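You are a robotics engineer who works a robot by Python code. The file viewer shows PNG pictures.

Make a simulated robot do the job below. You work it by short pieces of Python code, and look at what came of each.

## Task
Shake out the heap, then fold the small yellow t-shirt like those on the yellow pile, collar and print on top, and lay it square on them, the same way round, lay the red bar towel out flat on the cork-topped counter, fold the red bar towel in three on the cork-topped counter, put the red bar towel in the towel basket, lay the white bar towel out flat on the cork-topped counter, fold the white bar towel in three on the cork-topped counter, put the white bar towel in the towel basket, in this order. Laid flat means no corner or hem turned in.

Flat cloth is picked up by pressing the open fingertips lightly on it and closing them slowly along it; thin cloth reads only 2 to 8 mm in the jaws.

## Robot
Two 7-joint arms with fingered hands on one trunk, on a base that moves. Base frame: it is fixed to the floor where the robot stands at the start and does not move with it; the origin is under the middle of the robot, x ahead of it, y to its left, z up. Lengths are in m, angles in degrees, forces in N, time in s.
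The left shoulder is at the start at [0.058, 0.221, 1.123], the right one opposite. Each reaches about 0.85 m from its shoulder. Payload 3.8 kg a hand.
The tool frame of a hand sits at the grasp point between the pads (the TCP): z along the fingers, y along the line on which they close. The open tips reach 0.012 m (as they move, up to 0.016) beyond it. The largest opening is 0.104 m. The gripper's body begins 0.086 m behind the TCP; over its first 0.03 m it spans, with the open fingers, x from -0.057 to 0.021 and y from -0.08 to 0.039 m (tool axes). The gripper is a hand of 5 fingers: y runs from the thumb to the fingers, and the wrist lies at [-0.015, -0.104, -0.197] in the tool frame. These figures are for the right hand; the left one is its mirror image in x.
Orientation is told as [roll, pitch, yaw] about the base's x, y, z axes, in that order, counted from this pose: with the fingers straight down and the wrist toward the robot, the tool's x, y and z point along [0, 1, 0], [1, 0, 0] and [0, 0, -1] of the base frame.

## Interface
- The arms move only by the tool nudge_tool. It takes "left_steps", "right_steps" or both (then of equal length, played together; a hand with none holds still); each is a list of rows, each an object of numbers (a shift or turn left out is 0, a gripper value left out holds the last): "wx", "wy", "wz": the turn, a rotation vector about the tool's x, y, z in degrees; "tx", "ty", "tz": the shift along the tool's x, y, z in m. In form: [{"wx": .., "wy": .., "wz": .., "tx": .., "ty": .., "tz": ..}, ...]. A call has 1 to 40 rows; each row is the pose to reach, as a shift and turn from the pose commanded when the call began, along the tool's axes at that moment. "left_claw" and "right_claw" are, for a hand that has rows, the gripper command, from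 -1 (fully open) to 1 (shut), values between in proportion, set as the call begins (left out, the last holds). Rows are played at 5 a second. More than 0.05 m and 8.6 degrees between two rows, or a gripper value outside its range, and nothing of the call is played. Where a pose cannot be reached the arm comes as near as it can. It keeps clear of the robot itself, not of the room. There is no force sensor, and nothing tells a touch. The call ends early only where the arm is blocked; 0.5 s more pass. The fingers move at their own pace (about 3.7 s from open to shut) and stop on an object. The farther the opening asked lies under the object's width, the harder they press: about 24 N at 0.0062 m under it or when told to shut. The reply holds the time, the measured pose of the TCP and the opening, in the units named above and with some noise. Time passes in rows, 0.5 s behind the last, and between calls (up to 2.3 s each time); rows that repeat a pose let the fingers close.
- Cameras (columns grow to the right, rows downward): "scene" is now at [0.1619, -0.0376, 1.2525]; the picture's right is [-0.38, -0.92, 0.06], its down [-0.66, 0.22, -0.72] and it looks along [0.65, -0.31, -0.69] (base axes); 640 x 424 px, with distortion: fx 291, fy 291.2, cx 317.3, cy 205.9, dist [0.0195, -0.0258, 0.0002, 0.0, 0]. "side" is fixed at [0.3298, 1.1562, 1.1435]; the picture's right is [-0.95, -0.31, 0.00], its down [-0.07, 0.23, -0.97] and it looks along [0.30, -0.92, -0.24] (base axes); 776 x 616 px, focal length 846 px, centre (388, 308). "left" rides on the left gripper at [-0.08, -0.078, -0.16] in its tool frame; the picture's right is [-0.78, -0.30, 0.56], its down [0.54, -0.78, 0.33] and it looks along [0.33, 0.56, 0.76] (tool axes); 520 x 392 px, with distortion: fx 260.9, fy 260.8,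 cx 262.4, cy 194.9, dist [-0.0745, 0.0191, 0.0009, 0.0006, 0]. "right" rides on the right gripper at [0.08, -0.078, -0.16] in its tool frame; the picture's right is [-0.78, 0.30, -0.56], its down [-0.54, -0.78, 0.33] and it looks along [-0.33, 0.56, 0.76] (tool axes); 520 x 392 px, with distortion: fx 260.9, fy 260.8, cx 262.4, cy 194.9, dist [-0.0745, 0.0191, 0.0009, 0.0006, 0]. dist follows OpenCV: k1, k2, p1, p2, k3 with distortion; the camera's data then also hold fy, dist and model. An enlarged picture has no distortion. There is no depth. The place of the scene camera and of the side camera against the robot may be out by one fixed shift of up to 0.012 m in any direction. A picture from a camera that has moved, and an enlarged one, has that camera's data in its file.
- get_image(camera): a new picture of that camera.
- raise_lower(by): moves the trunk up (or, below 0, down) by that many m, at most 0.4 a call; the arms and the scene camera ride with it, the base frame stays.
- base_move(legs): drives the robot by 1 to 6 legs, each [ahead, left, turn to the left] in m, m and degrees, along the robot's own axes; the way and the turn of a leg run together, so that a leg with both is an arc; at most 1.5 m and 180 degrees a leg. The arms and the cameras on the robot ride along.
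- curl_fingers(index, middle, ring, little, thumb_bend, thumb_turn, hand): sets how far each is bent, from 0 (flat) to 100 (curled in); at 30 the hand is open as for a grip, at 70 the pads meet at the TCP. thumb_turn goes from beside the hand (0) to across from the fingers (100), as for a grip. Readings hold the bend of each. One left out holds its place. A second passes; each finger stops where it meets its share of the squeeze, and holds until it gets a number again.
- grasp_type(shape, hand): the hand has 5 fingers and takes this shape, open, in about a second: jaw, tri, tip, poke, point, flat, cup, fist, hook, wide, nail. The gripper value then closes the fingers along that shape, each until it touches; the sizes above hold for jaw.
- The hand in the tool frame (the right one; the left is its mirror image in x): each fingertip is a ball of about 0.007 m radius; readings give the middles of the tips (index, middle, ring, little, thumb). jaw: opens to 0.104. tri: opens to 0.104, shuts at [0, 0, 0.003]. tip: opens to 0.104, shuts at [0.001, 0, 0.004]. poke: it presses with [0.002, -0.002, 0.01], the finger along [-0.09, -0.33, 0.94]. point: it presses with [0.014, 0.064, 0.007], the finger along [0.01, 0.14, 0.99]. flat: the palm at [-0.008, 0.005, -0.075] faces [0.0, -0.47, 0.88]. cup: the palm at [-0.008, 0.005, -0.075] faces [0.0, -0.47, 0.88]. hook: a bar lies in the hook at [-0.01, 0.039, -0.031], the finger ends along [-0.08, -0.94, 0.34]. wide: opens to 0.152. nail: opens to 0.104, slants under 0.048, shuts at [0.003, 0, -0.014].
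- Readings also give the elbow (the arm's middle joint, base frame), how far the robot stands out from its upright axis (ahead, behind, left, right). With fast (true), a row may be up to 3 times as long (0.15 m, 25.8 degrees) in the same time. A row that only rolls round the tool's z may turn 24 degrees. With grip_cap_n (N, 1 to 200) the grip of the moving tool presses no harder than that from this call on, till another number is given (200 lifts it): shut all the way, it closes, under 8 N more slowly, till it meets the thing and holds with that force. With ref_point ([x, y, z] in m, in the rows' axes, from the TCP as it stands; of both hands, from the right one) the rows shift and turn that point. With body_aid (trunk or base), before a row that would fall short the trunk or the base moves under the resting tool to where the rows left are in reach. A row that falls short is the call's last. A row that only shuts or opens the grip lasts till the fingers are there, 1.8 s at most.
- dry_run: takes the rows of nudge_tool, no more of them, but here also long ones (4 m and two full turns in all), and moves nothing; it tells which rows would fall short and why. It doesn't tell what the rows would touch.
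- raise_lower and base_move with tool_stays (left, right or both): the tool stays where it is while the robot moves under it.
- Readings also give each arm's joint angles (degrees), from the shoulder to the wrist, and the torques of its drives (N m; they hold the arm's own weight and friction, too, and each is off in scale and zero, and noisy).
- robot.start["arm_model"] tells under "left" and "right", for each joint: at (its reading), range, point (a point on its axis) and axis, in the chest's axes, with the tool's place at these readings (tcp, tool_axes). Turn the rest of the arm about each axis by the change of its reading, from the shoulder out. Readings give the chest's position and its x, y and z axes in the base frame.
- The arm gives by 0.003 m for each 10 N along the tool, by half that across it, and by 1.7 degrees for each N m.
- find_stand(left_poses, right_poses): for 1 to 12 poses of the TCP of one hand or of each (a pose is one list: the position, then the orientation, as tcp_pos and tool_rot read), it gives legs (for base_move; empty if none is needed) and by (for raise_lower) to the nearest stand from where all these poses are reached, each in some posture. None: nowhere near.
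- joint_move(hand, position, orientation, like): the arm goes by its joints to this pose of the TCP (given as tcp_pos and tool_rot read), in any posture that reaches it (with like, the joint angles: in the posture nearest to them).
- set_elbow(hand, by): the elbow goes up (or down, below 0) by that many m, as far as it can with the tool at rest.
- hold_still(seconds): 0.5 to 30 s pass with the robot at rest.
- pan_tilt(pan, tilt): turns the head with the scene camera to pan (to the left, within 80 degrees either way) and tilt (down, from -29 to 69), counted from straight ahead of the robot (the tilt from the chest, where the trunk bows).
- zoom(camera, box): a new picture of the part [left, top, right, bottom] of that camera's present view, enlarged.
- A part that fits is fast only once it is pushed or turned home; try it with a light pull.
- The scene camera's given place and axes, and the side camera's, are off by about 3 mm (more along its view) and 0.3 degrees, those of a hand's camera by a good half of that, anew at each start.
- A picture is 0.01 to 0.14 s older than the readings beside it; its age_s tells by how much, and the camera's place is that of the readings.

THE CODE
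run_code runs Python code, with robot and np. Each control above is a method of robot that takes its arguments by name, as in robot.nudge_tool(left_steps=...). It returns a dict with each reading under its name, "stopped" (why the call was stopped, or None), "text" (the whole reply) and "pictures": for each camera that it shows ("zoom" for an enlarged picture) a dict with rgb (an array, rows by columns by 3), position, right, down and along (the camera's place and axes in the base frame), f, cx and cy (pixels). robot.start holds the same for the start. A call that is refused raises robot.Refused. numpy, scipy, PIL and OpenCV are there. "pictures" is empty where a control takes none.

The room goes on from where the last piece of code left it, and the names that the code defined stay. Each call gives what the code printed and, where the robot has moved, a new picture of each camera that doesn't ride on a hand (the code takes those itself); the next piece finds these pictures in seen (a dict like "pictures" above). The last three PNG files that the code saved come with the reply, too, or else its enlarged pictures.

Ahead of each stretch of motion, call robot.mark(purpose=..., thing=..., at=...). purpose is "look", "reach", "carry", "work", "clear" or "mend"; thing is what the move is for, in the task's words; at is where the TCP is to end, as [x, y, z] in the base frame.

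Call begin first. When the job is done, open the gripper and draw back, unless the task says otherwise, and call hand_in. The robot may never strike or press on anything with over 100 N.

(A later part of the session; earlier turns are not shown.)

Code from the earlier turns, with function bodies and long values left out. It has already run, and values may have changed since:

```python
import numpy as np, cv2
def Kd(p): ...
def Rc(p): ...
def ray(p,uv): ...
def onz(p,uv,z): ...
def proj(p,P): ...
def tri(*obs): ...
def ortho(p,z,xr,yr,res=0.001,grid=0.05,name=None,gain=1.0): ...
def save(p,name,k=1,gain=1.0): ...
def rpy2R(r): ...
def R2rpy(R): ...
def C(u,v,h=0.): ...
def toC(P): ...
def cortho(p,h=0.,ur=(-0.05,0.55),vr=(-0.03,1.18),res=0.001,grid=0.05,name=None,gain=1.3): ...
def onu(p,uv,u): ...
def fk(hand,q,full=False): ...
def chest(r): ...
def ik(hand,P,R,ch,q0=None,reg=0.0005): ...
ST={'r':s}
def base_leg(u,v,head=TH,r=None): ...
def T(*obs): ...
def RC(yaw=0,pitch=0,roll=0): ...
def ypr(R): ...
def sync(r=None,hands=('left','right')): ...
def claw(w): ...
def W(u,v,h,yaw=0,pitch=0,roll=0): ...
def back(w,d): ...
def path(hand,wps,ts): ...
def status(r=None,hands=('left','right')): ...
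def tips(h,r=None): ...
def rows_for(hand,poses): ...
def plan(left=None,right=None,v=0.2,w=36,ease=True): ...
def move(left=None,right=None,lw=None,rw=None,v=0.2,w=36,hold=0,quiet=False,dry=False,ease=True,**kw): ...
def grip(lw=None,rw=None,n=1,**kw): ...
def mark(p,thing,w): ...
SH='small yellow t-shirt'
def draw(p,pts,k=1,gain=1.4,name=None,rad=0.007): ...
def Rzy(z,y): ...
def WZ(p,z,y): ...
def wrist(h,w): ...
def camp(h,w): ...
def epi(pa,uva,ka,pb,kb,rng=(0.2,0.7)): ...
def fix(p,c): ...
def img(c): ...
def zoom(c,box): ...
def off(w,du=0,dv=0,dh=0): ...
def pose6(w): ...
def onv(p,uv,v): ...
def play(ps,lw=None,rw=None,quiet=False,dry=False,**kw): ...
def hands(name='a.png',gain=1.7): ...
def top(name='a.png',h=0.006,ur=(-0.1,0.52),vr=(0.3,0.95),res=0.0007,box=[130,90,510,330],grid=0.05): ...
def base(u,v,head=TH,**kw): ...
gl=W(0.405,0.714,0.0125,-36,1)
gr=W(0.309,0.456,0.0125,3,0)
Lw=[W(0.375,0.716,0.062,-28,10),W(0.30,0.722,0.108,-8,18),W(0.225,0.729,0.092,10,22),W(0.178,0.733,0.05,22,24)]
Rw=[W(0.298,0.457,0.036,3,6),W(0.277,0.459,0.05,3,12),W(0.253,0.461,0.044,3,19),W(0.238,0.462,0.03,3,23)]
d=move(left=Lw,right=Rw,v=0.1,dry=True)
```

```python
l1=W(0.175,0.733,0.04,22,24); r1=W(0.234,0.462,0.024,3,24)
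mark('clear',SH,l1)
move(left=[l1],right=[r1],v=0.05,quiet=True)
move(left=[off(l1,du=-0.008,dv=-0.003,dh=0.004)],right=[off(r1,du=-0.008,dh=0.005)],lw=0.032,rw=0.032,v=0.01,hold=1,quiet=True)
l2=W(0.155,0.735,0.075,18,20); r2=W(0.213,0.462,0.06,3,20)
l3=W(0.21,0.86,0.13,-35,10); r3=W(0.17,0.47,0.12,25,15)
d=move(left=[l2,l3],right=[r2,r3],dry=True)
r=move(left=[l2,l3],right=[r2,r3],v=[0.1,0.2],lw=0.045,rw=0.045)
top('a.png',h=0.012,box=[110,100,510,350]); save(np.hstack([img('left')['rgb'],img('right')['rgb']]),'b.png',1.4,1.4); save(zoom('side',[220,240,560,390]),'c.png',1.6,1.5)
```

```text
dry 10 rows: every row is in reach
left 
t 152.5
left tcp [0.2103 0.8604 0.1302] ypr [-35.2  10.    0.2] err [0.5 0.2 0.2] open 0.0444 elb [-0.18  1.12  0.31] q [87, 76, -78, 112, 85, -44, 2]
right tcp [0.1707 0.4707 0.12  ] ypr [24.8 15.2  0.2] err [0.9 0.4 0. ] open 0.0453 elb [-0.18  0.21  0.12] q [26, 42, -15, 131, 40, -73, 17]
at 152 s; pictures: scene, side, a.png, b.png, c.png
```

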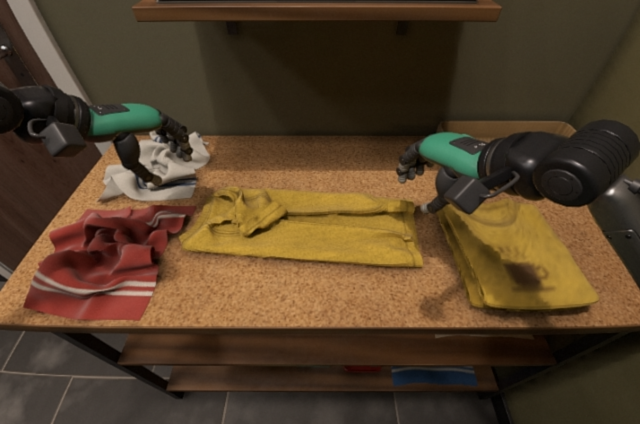

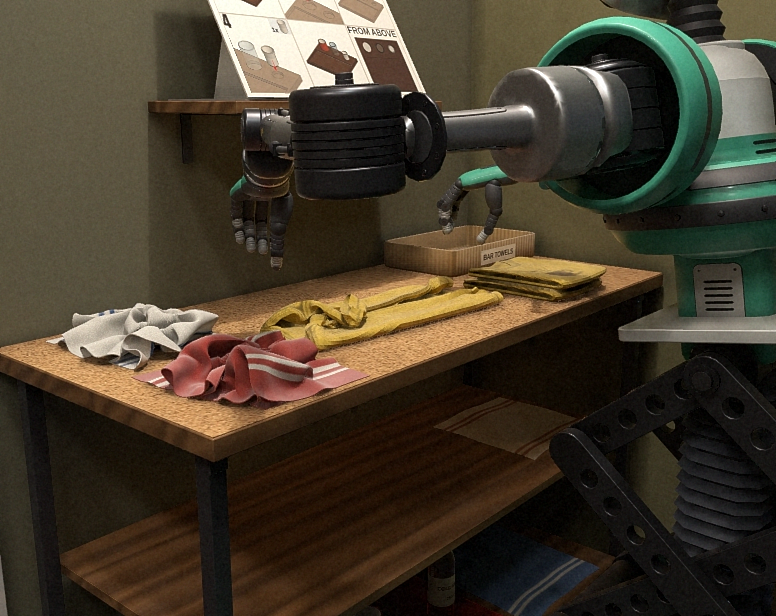

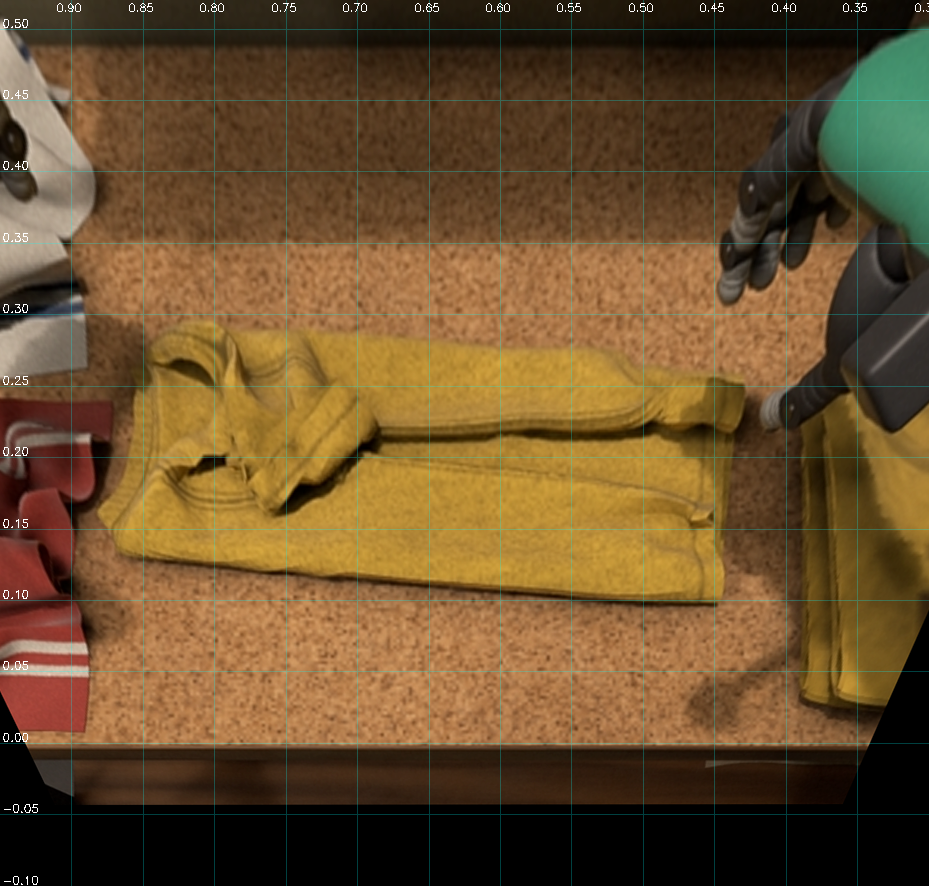

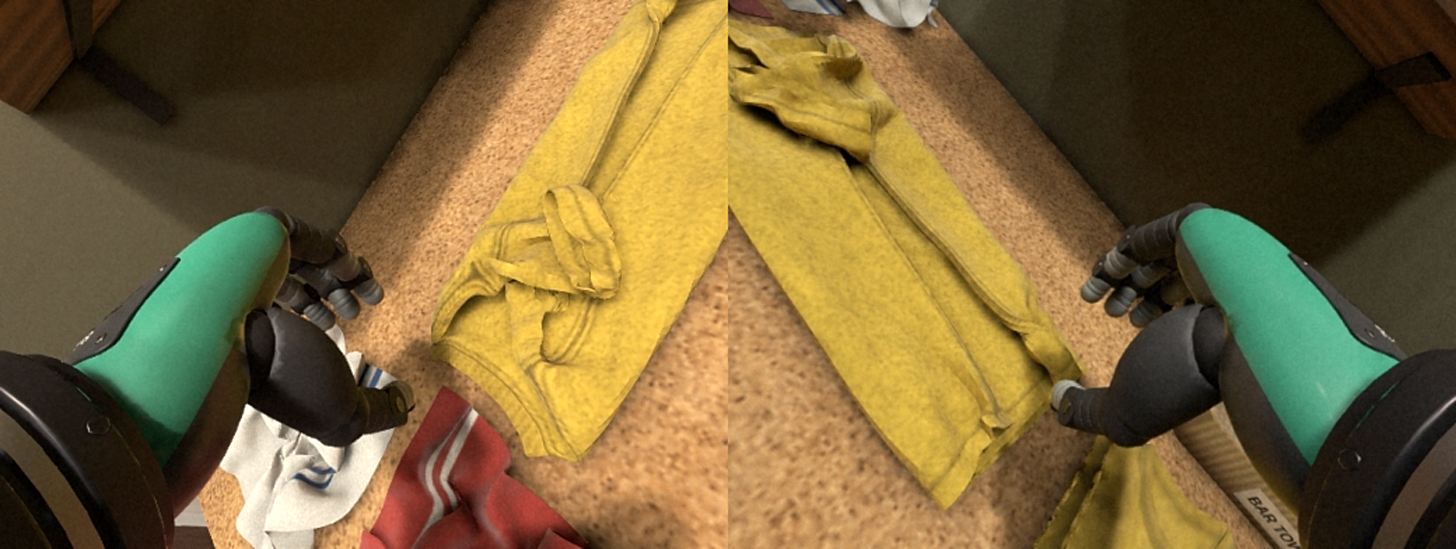

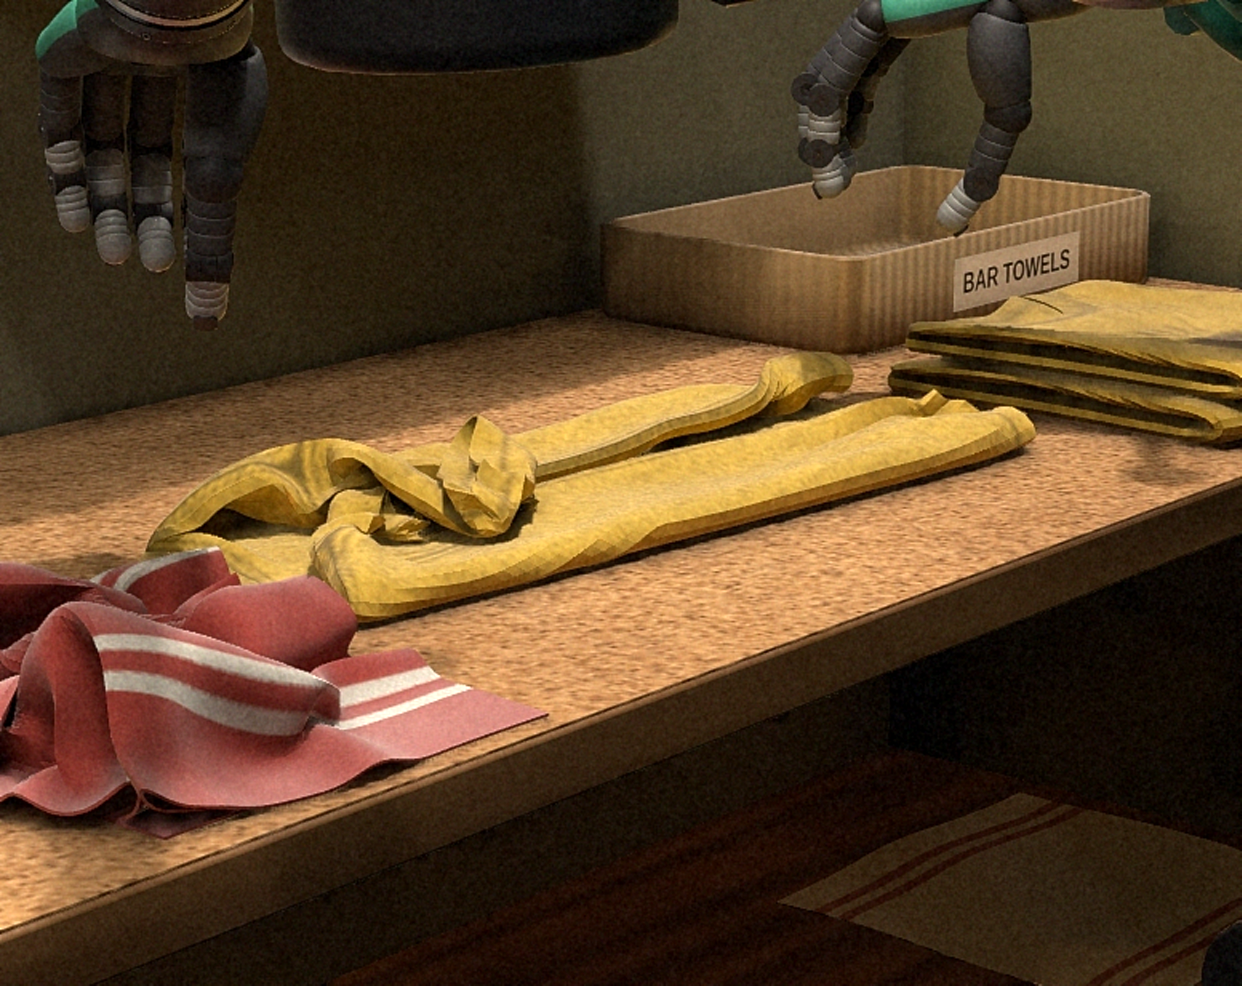

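```python
k1=zoom('left',[285,105,485,345]); save(k1,'a.png',2.2,1.4)
k2=zoom('scene',[175,165,315,275]); save(k2,'b.png',1.8,1.7)
k3=zoom('side',[250,270,400,365]); save(k3,'c.png',1.5,1.5)
```

```text
at 152 s; pictures: a.png, b.png, c.png
```

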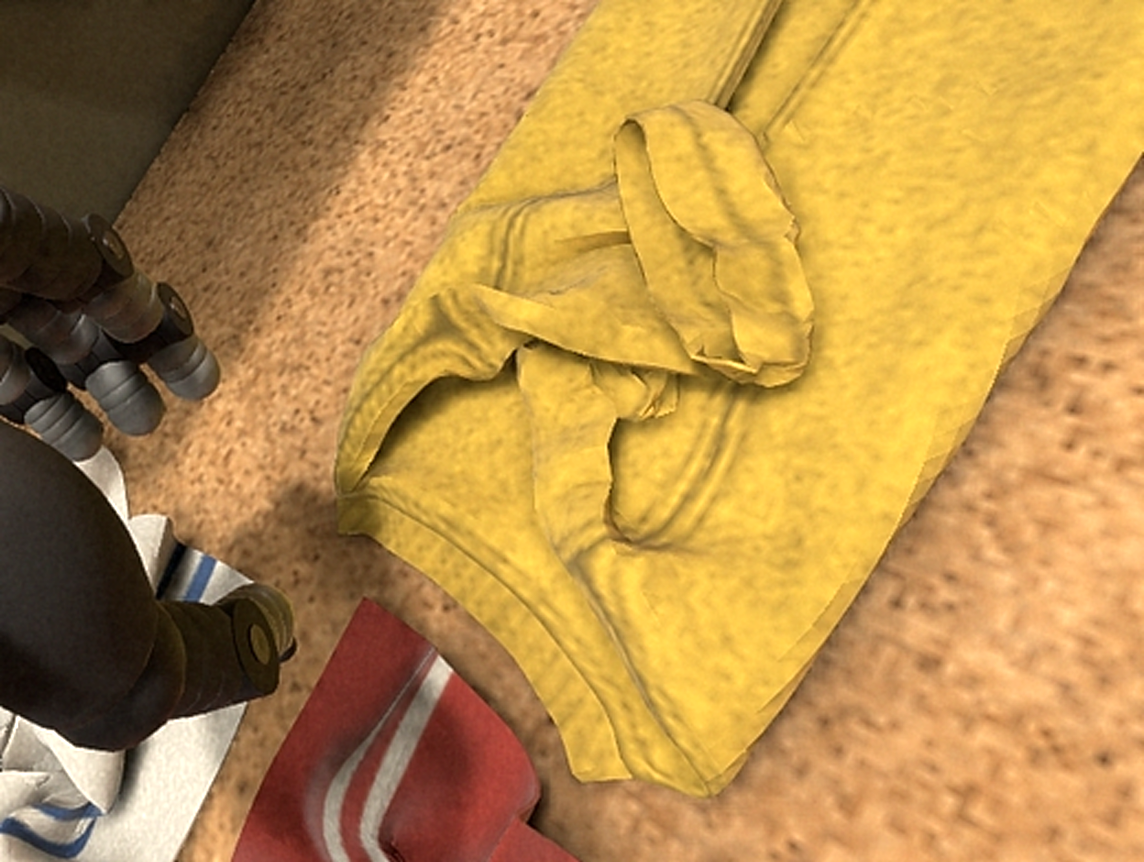

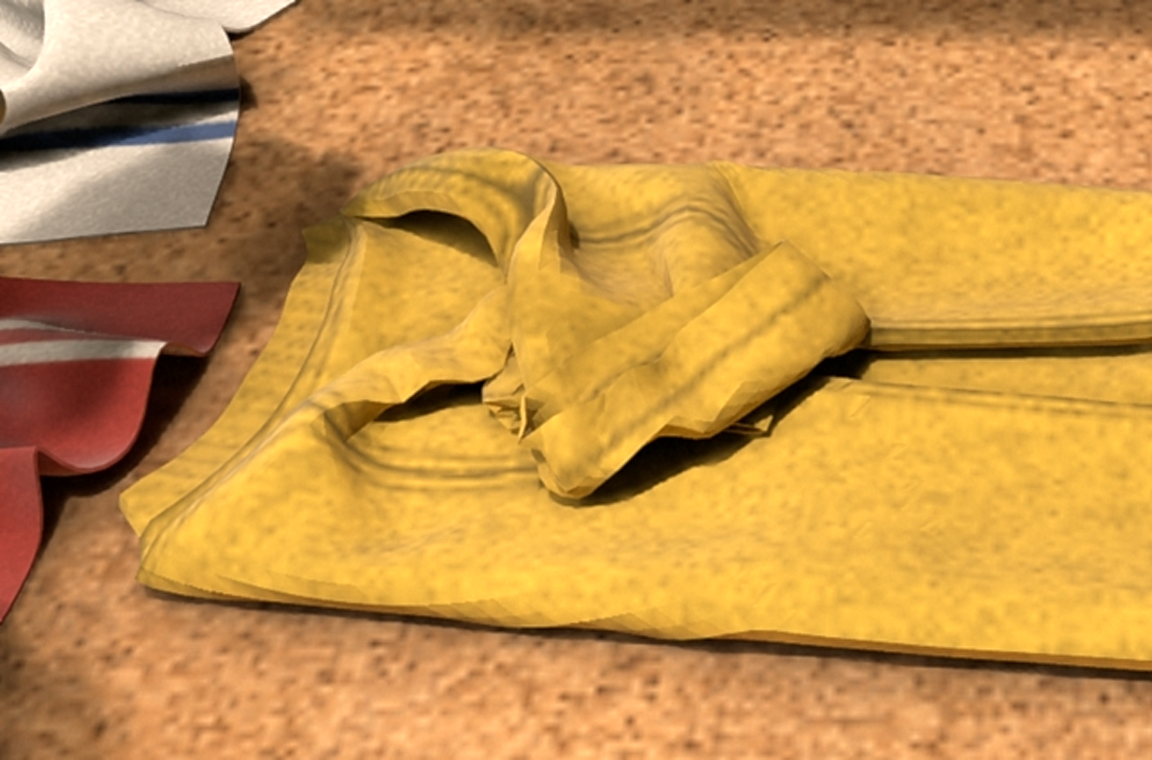

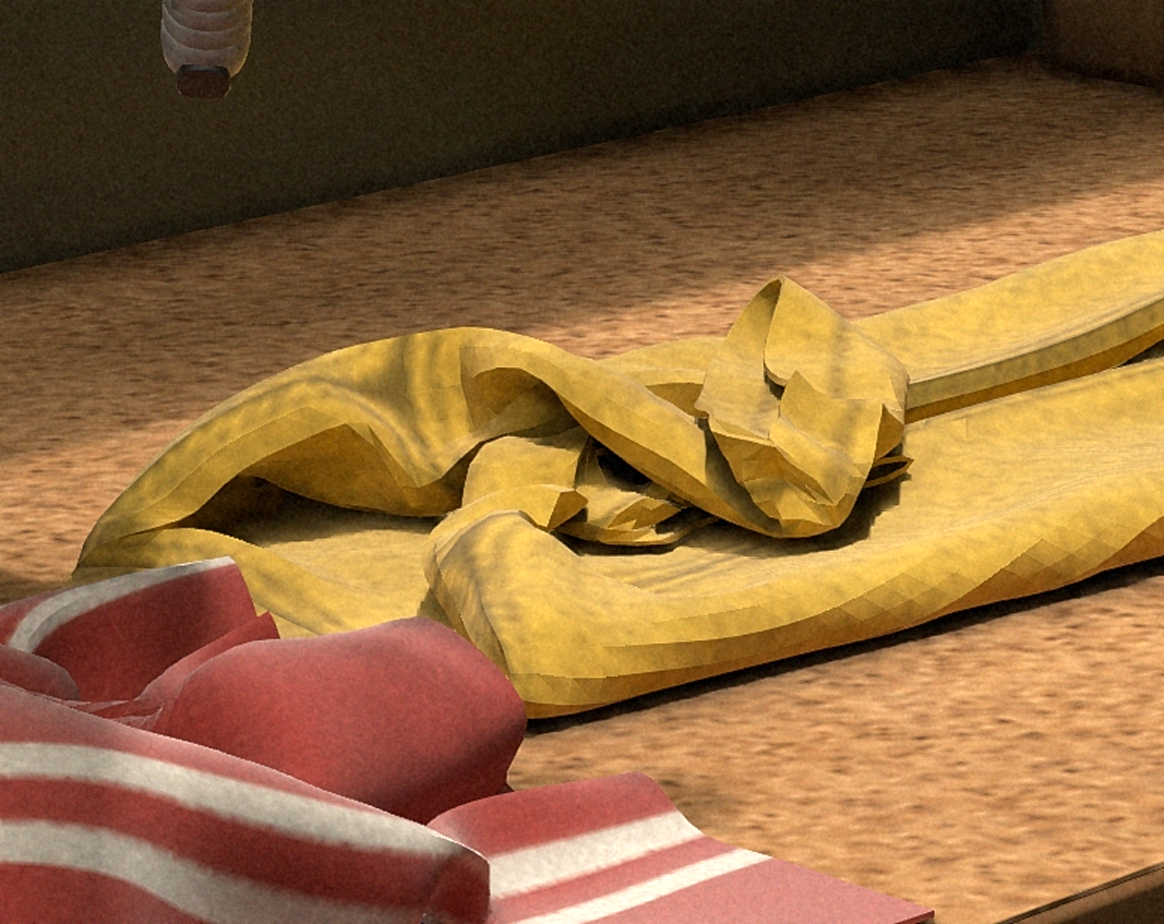

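```python
print('cuff top',T((k1,(628,122),2.2),(k2,(783,242),1.8),(k3,(781,280),1.5)),'loop',T((k2,(520,152),1.8),(k3,(455,328),1.5)))
mark('work',SH,W(0.21,0.73,0.02))
r=robot.grasp_type(shape='flat',hand='left'); ST['r']=r
print(r['left_fingertips'],r['left_bend']); status(r,('left',))
save(zoom('side',[200,100,460,300]),'a.png',1.3,1.6)
```

```text
cuff top (array([0.2151, 0.705 , 0.0483]), [0.0047, 0.0039, 0.0028]) loop (array([0.2436, 0.779 , 0.0508]), [0.0073, 0.0073])
[[-0.0115, 0.0905, -0.0188], [0.0098, 0.1003, -0.0135], [0.0318, 0.0953, -0.0208], [0.0541, 0.0723, -0.0319], [-0.0458, 0.0543, -0.0463]] [6.0, 5.0, 3.0, 7.0, 33.0, 11.0]
left tcp [0.2106 0.8603 0.1299] ypr [-35.   10.1   0.1] err [ 0.7  0.  -0.1] open 0.0959 elb [-0.18  1.12  0.31] q [87, 76, -78, 112, 86, -43, 2]
at 153 s; pictures: scene, side, a.png
```

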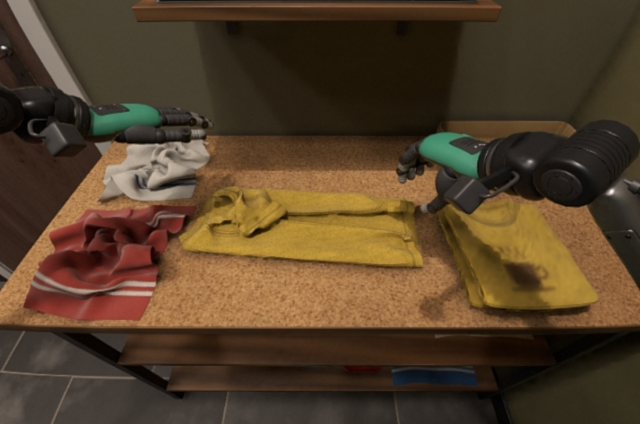

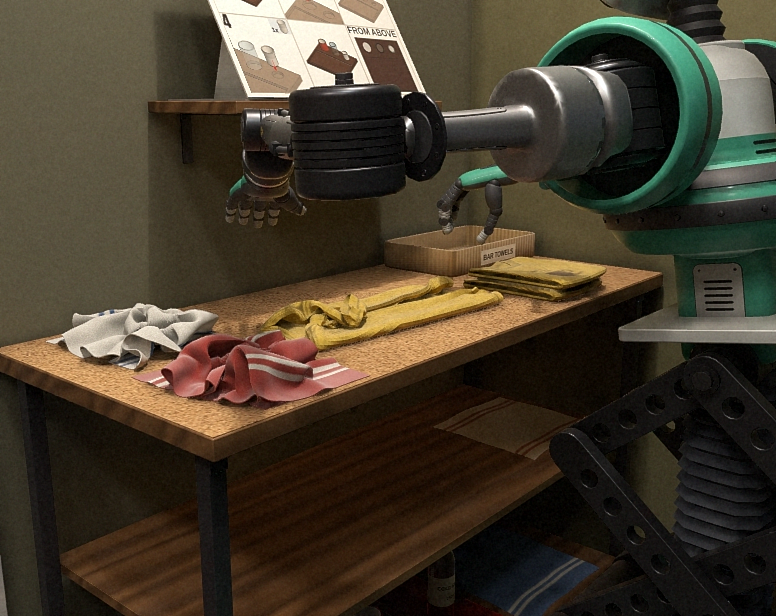

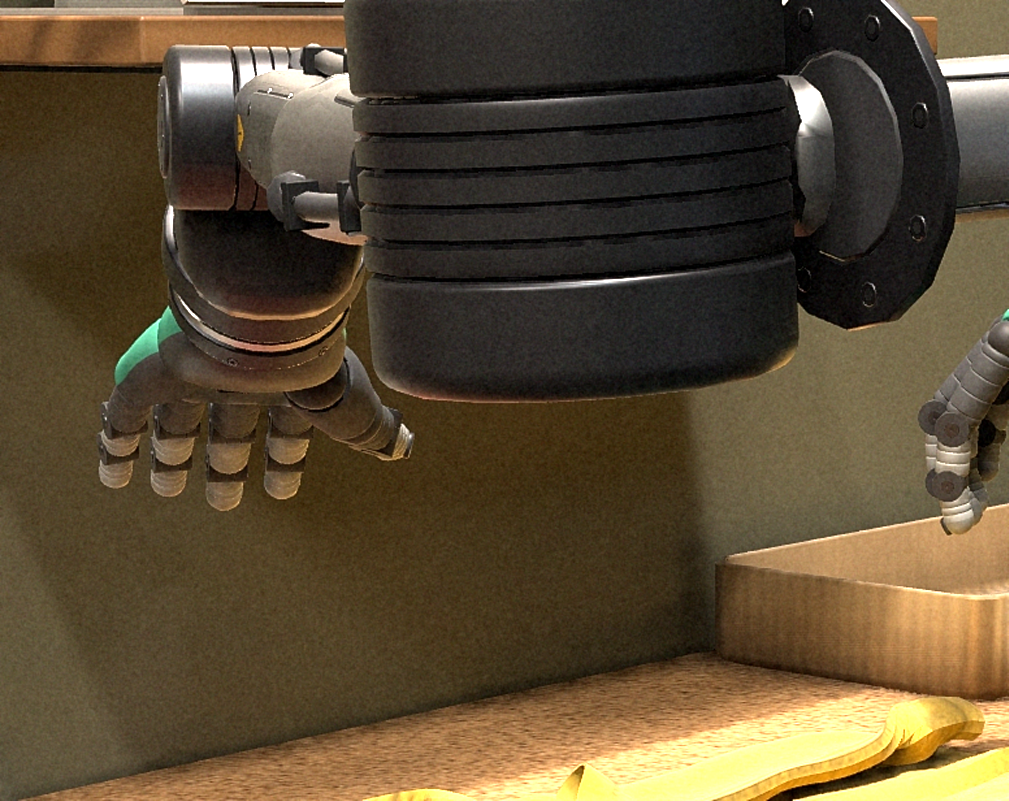

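```python
pp=W(0.193,0.752,-0.038,-12,28)
ws=[off(pp,dh=0.075),pp]
d=move(left=ws,v=[0.2,0.08],dry=True)
if 'every row' in d['text']:
    mark('work',SH,pp)
    r=move(left=ws,v=[0.2,0.08],hold=2)
    print(tips('left')); save(zoom('side',[220,240,560,390]),'a.png',1.6,1.5)
    r=move(left=[off(pp,dh=0.085)],v=0.15)
    save(zoom('side',[220,240,560,390]),'b.png',1.6,1.5); top('c.png',h=0.012,box=[110,100,510,350])
```

```text
dry 12 rows: every row is in reach
left 
t 156.9
left tcp [ 0.1934  0.7527 -0.0378] ypr [-12.1  27.9  -0.3] err [0.6 0.5 0.2] open 0.0959 elb [-0.14  1.08  0.2 ] q [56, 57, -85, 118, -17, -49, 91]
[[0.2629 0.7259 0.0288]
 [0.2784 0.7458 0.0282]
 [0.2741 0.7685 0.0303]
 [0.2528 0.7961 0.0282]
 [0.2126 0.7084 0.0309]]
t 158.1
left tcp [0.193  0.7524 0.0476] ypr [-12.3  27.8  -0.1] err [0.1 0.4 0.6] open 0.0959 elb [-0.14  1.09  0.23] q [65, 62, -82, 128, -1, -54, 82]
at 158 s; pictures: scene, side, a.png, b.png, c.png
```

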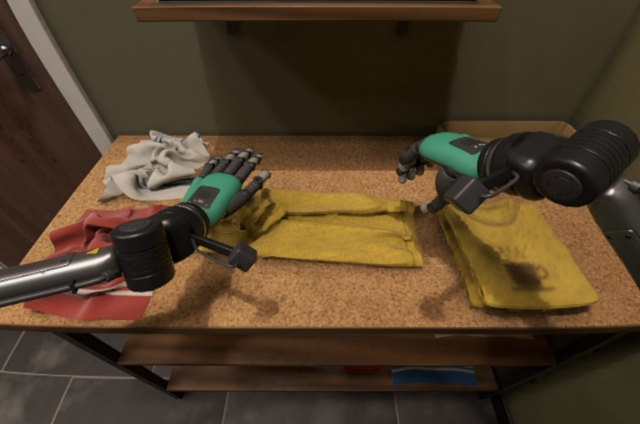

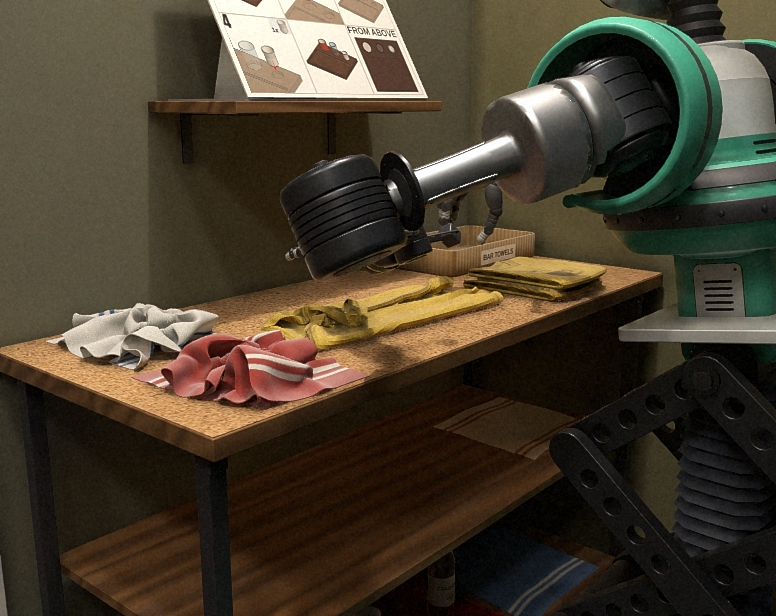

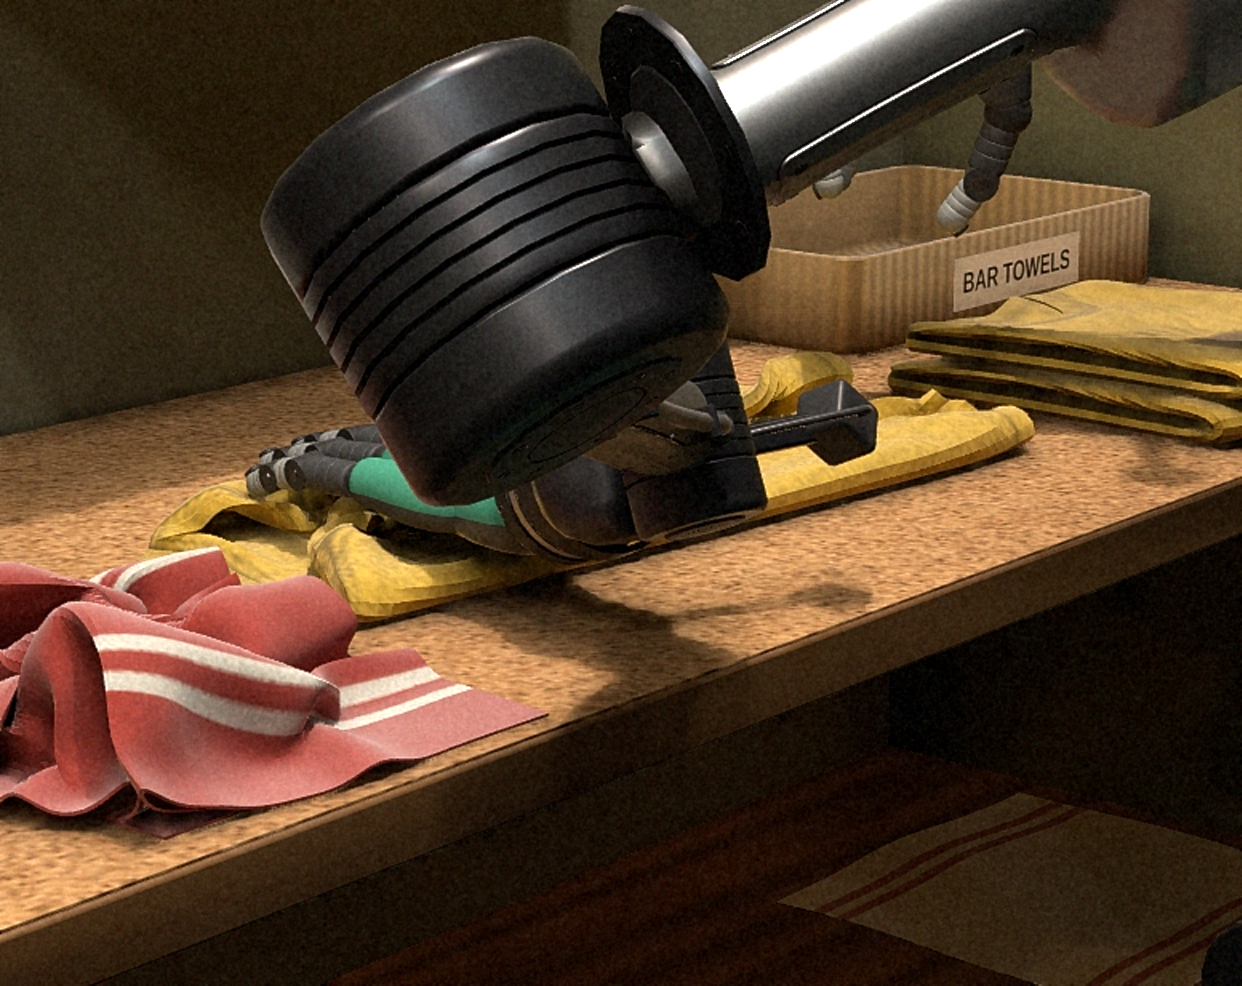

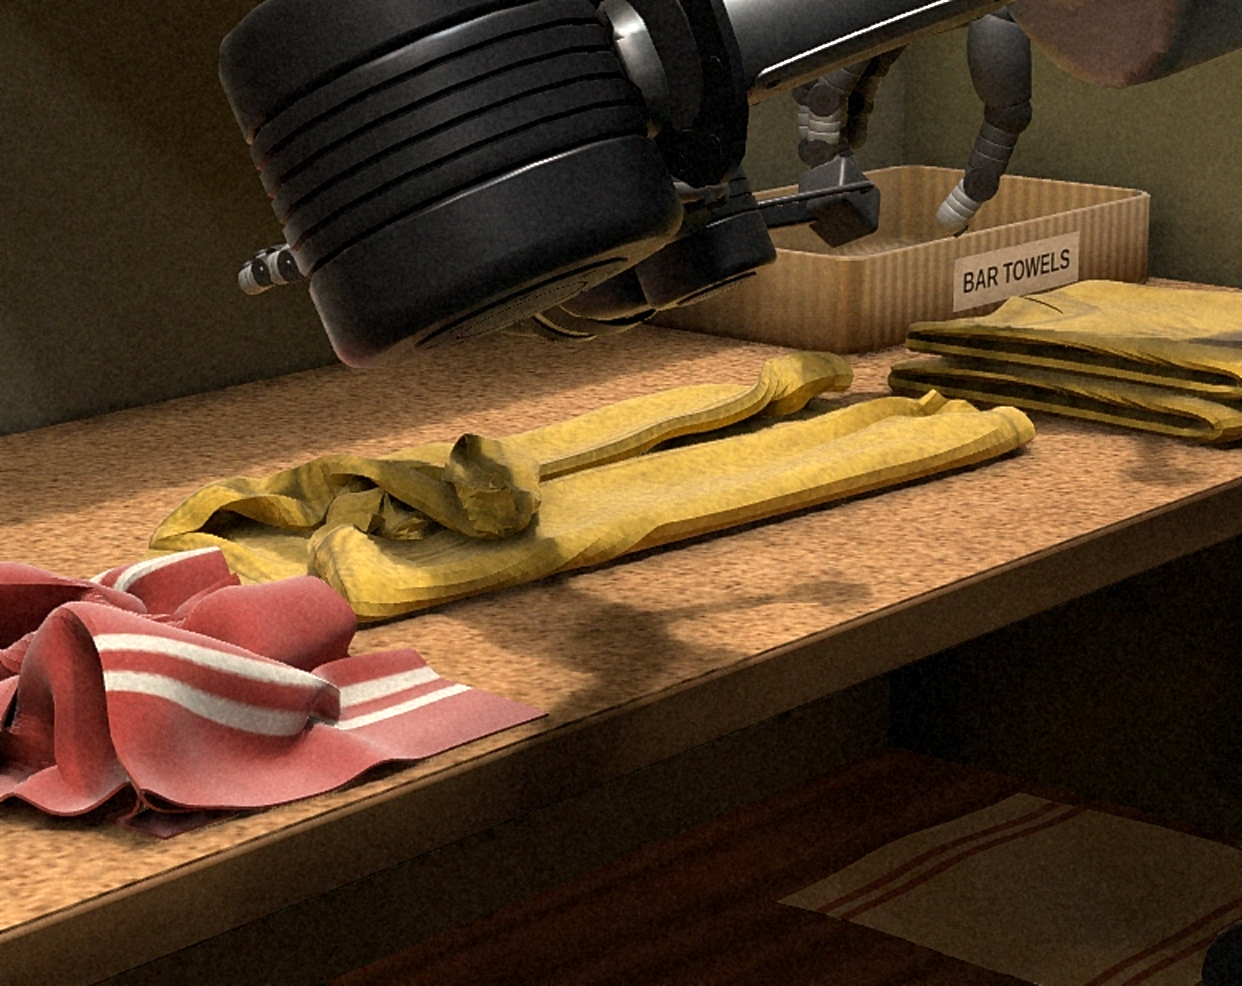

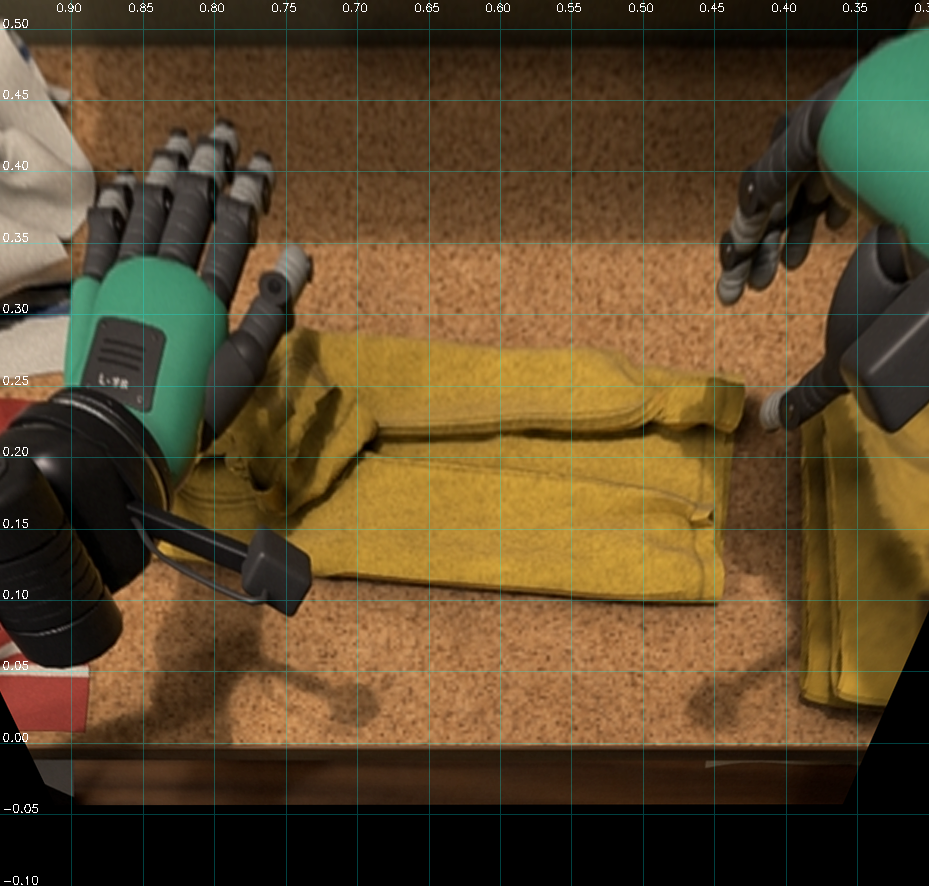

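```python
ft=np.array(ST['r']['left_fingertips']); print(ft)
Rp_=RC(-32,24,0)
# middle fingertip target
tgt=C(0.243,0.722,0.0175); pp=(tgt-Rp_@ft[1],Rp_)
print([toC(pp[0]+Rp_@t) for t in ft],wrist('left',pp),camp('left',pp),toC(pp[0]+Rp_@np.array([0.008,0.005,-0.075])))
ws=[off(pp,dh=0.05),pp]
d=move(left=ws,v=[0.15,0.06],dry=True)
if 'every row' in d['text']:
    mark('work',SH,pp)
    r=move(left=ws,v=[0.15,0.06],hold=3)
    print(tips('left')); save(zoom('side',[220,240,560,390]),'a.png',1.6,1.5)
    r=move(left=[off(pp,dh=0.06),W(0.22,0.66,0.11,-50,14)],v=[0.12,0.2])
    save(zoom('side',[220,240,560,390]),'b.png',1.6,1.5); top('c.png',h=0.012,box=[110,100,510,350])
```

```text
[[-0.0118  0.0962 -0.0244]
 [ 0.011   0.1056 -0.0188]
 [ 0.0322  0.0987 -0.025 ]
 [ 0.0547  0.0742 -0.0357]
 [-0.0395  0.057  -0.0474]]
[array([0.2217, 0.7084, 0.0188]), array([0.243 , 0.722 , 0.0175]), array([0.2468, 0.7447, 0.0204]), array([0.236 , 0.7779, 0.0202]), array([0.1687, 0.7089, 0.0239])] [0.0213 0.8653 0.095 ] [0.0038 0.7641 0.0718] [0.1441 0.7803 0.0279]
dry 9 rows: every row is in reach
left 
t 160.8
left tcp [ 0.1619  0.7605 -0.0419] ypr [-32.   24.    0.1] err [0.4 0.7 0.7] open 0.0959 elb [-0.17  1.1   0.23] q [58, 67, -86, 118, -8, -24, 77]
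[[0.2216 0.7085 0.02  ]
 [0.243  0.7228 0.0182]
 [0.247  0.7462 0.0194]
 [0.236  0.7787 0.021 ]
 [0.1676 0.7076 0.0237]]
t 162.9
left tcp [0.2202 0.6611 0.1107] ypr [-50.   13.7  -0.1] err [0.6 0.9 0.7] open 0.0959 elb [-0.06  1.04  0.33] q [102, 49, -100, 107, 77, -32, 16]
at 163 s; pictures: scene, side, a.png, b.png, c.png
```

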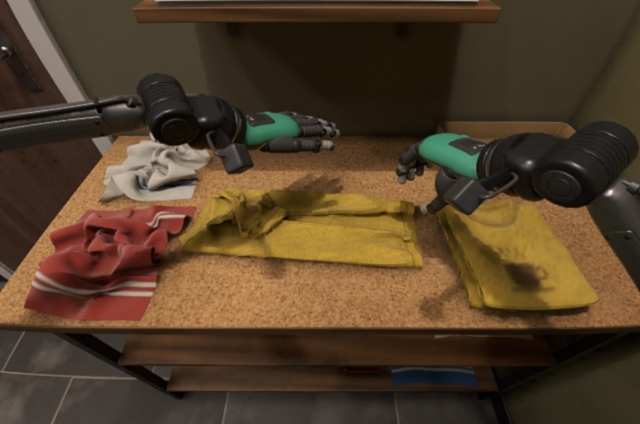

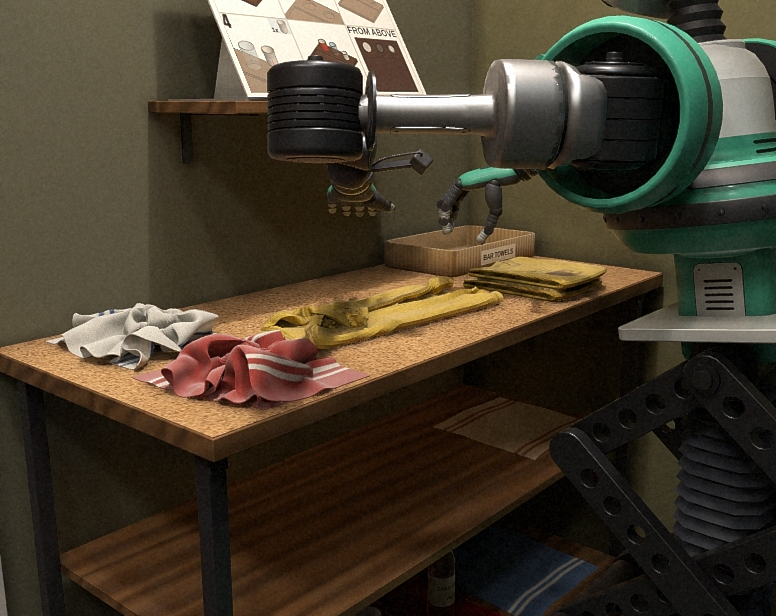

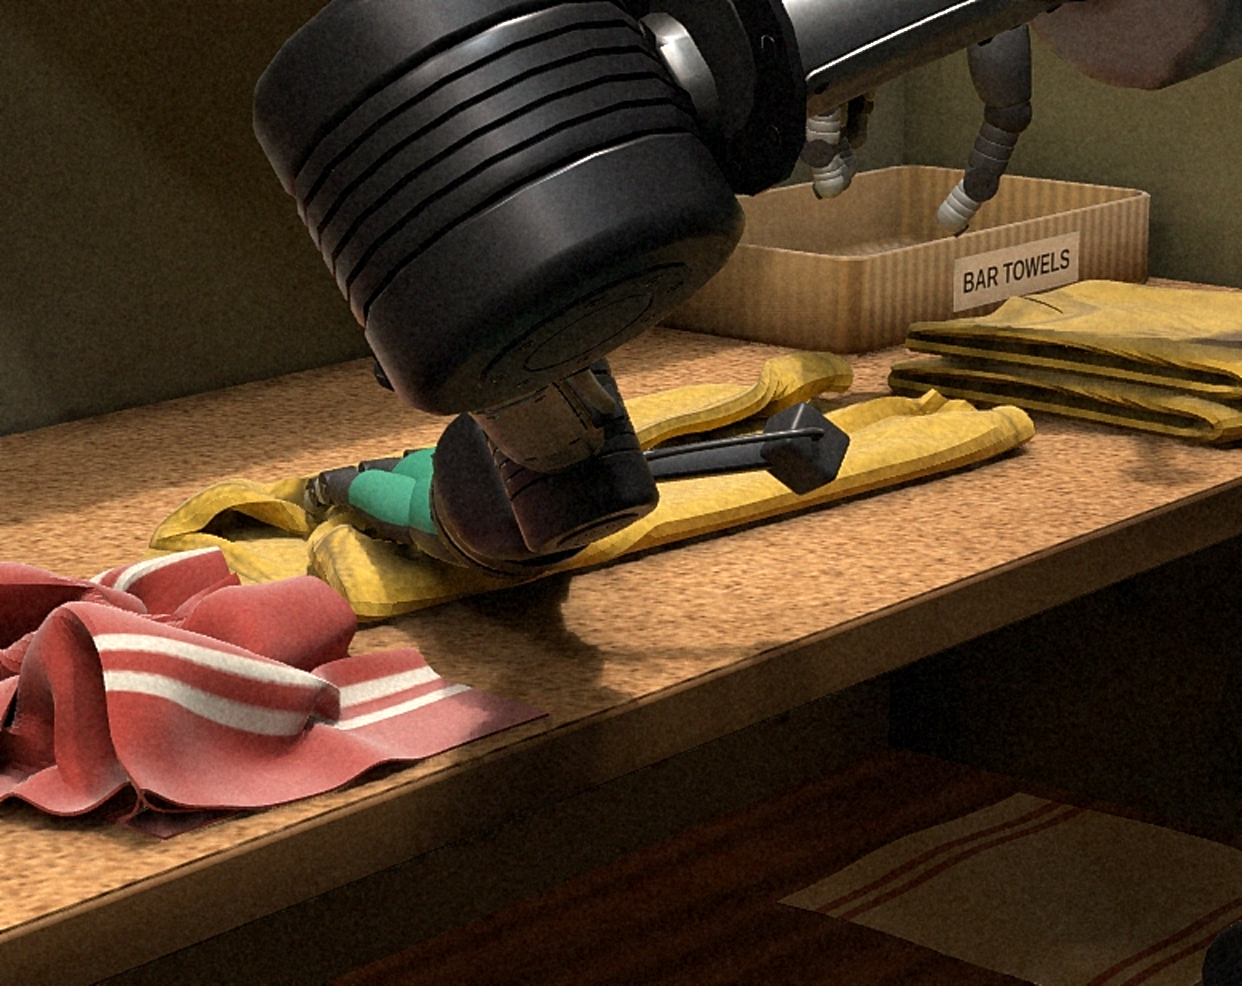

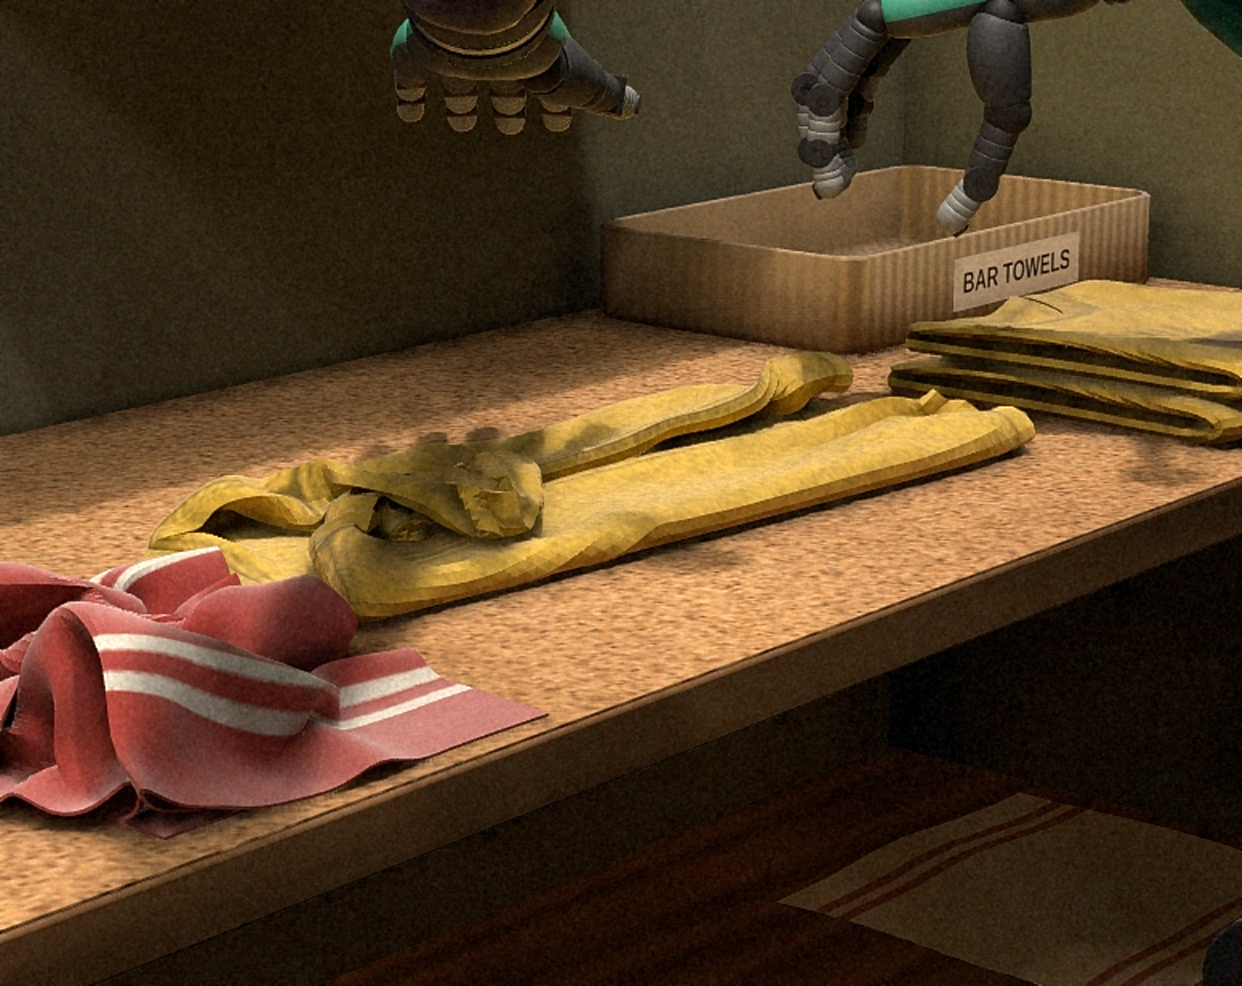

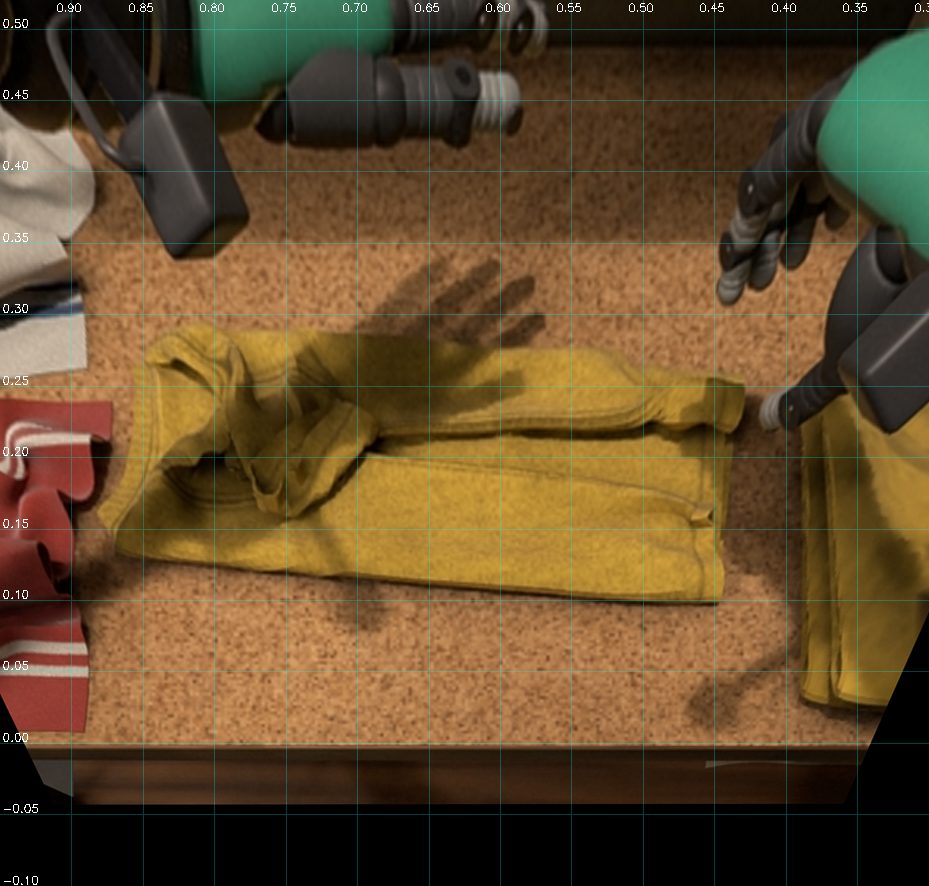

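```python
gl=W(0.227,0.445,0.013,-84,0); gr=W(0.125,0.460,0.013,84,0)
mark('reach',SH,gl)
r=robot.grasp_type(shape='jaw',hand='left'); ST['r']=r
pl=off(gl,dh=0.05); pr=off(gr,dh=0.045)
d=move(left=[pl,gl],right=[pr,gr],dry=True)
ch=chest(ST['r'])
for w_ in (W(0.2,0.655,0.014,-85,0),W(0.2,0.655,0.014,-85,-10),W(0.2,0.655,0.014,-75,0)):
    q,ep,er=ik('right',*w_,ch,[60,40,-60,60,0,-90,120]); print(q.round(),round(ep,4),round(er,1))
if 'every row' in d['text']:
    r=move(left=[pl],right=[pr],lw=0.045,rw=0.042,hold=1)
    a=cortho(img('left'),0.012,ur=(0.06,0.32),vr=(0.36,0.58),res=0.0004,grid=0.02,gain=1.5)
    b=cortho(img('right'),0.008,ur=(0.06,0.32),vr=(0.36,0.58),res=0.0004,grid=0.02,gain=1.5)
    save(np.hstack([a,b]),'b.png'); hands('a.png',1.5)
```

```text
dry 16 rows: every row is in reach
left 
[  85.  -10.  -89.   52.   56. -115.  144.] 0.0 0.0
[  78.   -3.  -76.   62.   48. -115.  143.] 0.0 0.0
[  82.   -6.  -86.   60.   48. -115.  137.] 0.0 0.0
t 166.5
left tcp [0.2263 0.4462 0.0633] ypr [-84.1  -0.1   0. ] err [-0.1  1.4  0.3] open 0.0439 elb [0.01 0.8  0.29] q [93, -4, -91, 50, 107, -55, -38]
right tcp [0.1254 0.4609 0.0572] ypr [84.2 -0.   0.1] err [ 0.7  0.7 -0.8] open 0.0432 elb [-0.14  0.21  0.15] q [39, 45, -25, 109, 84, -87, -46]
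at 166 s; pictures: scene, side, b.png, a.png
```

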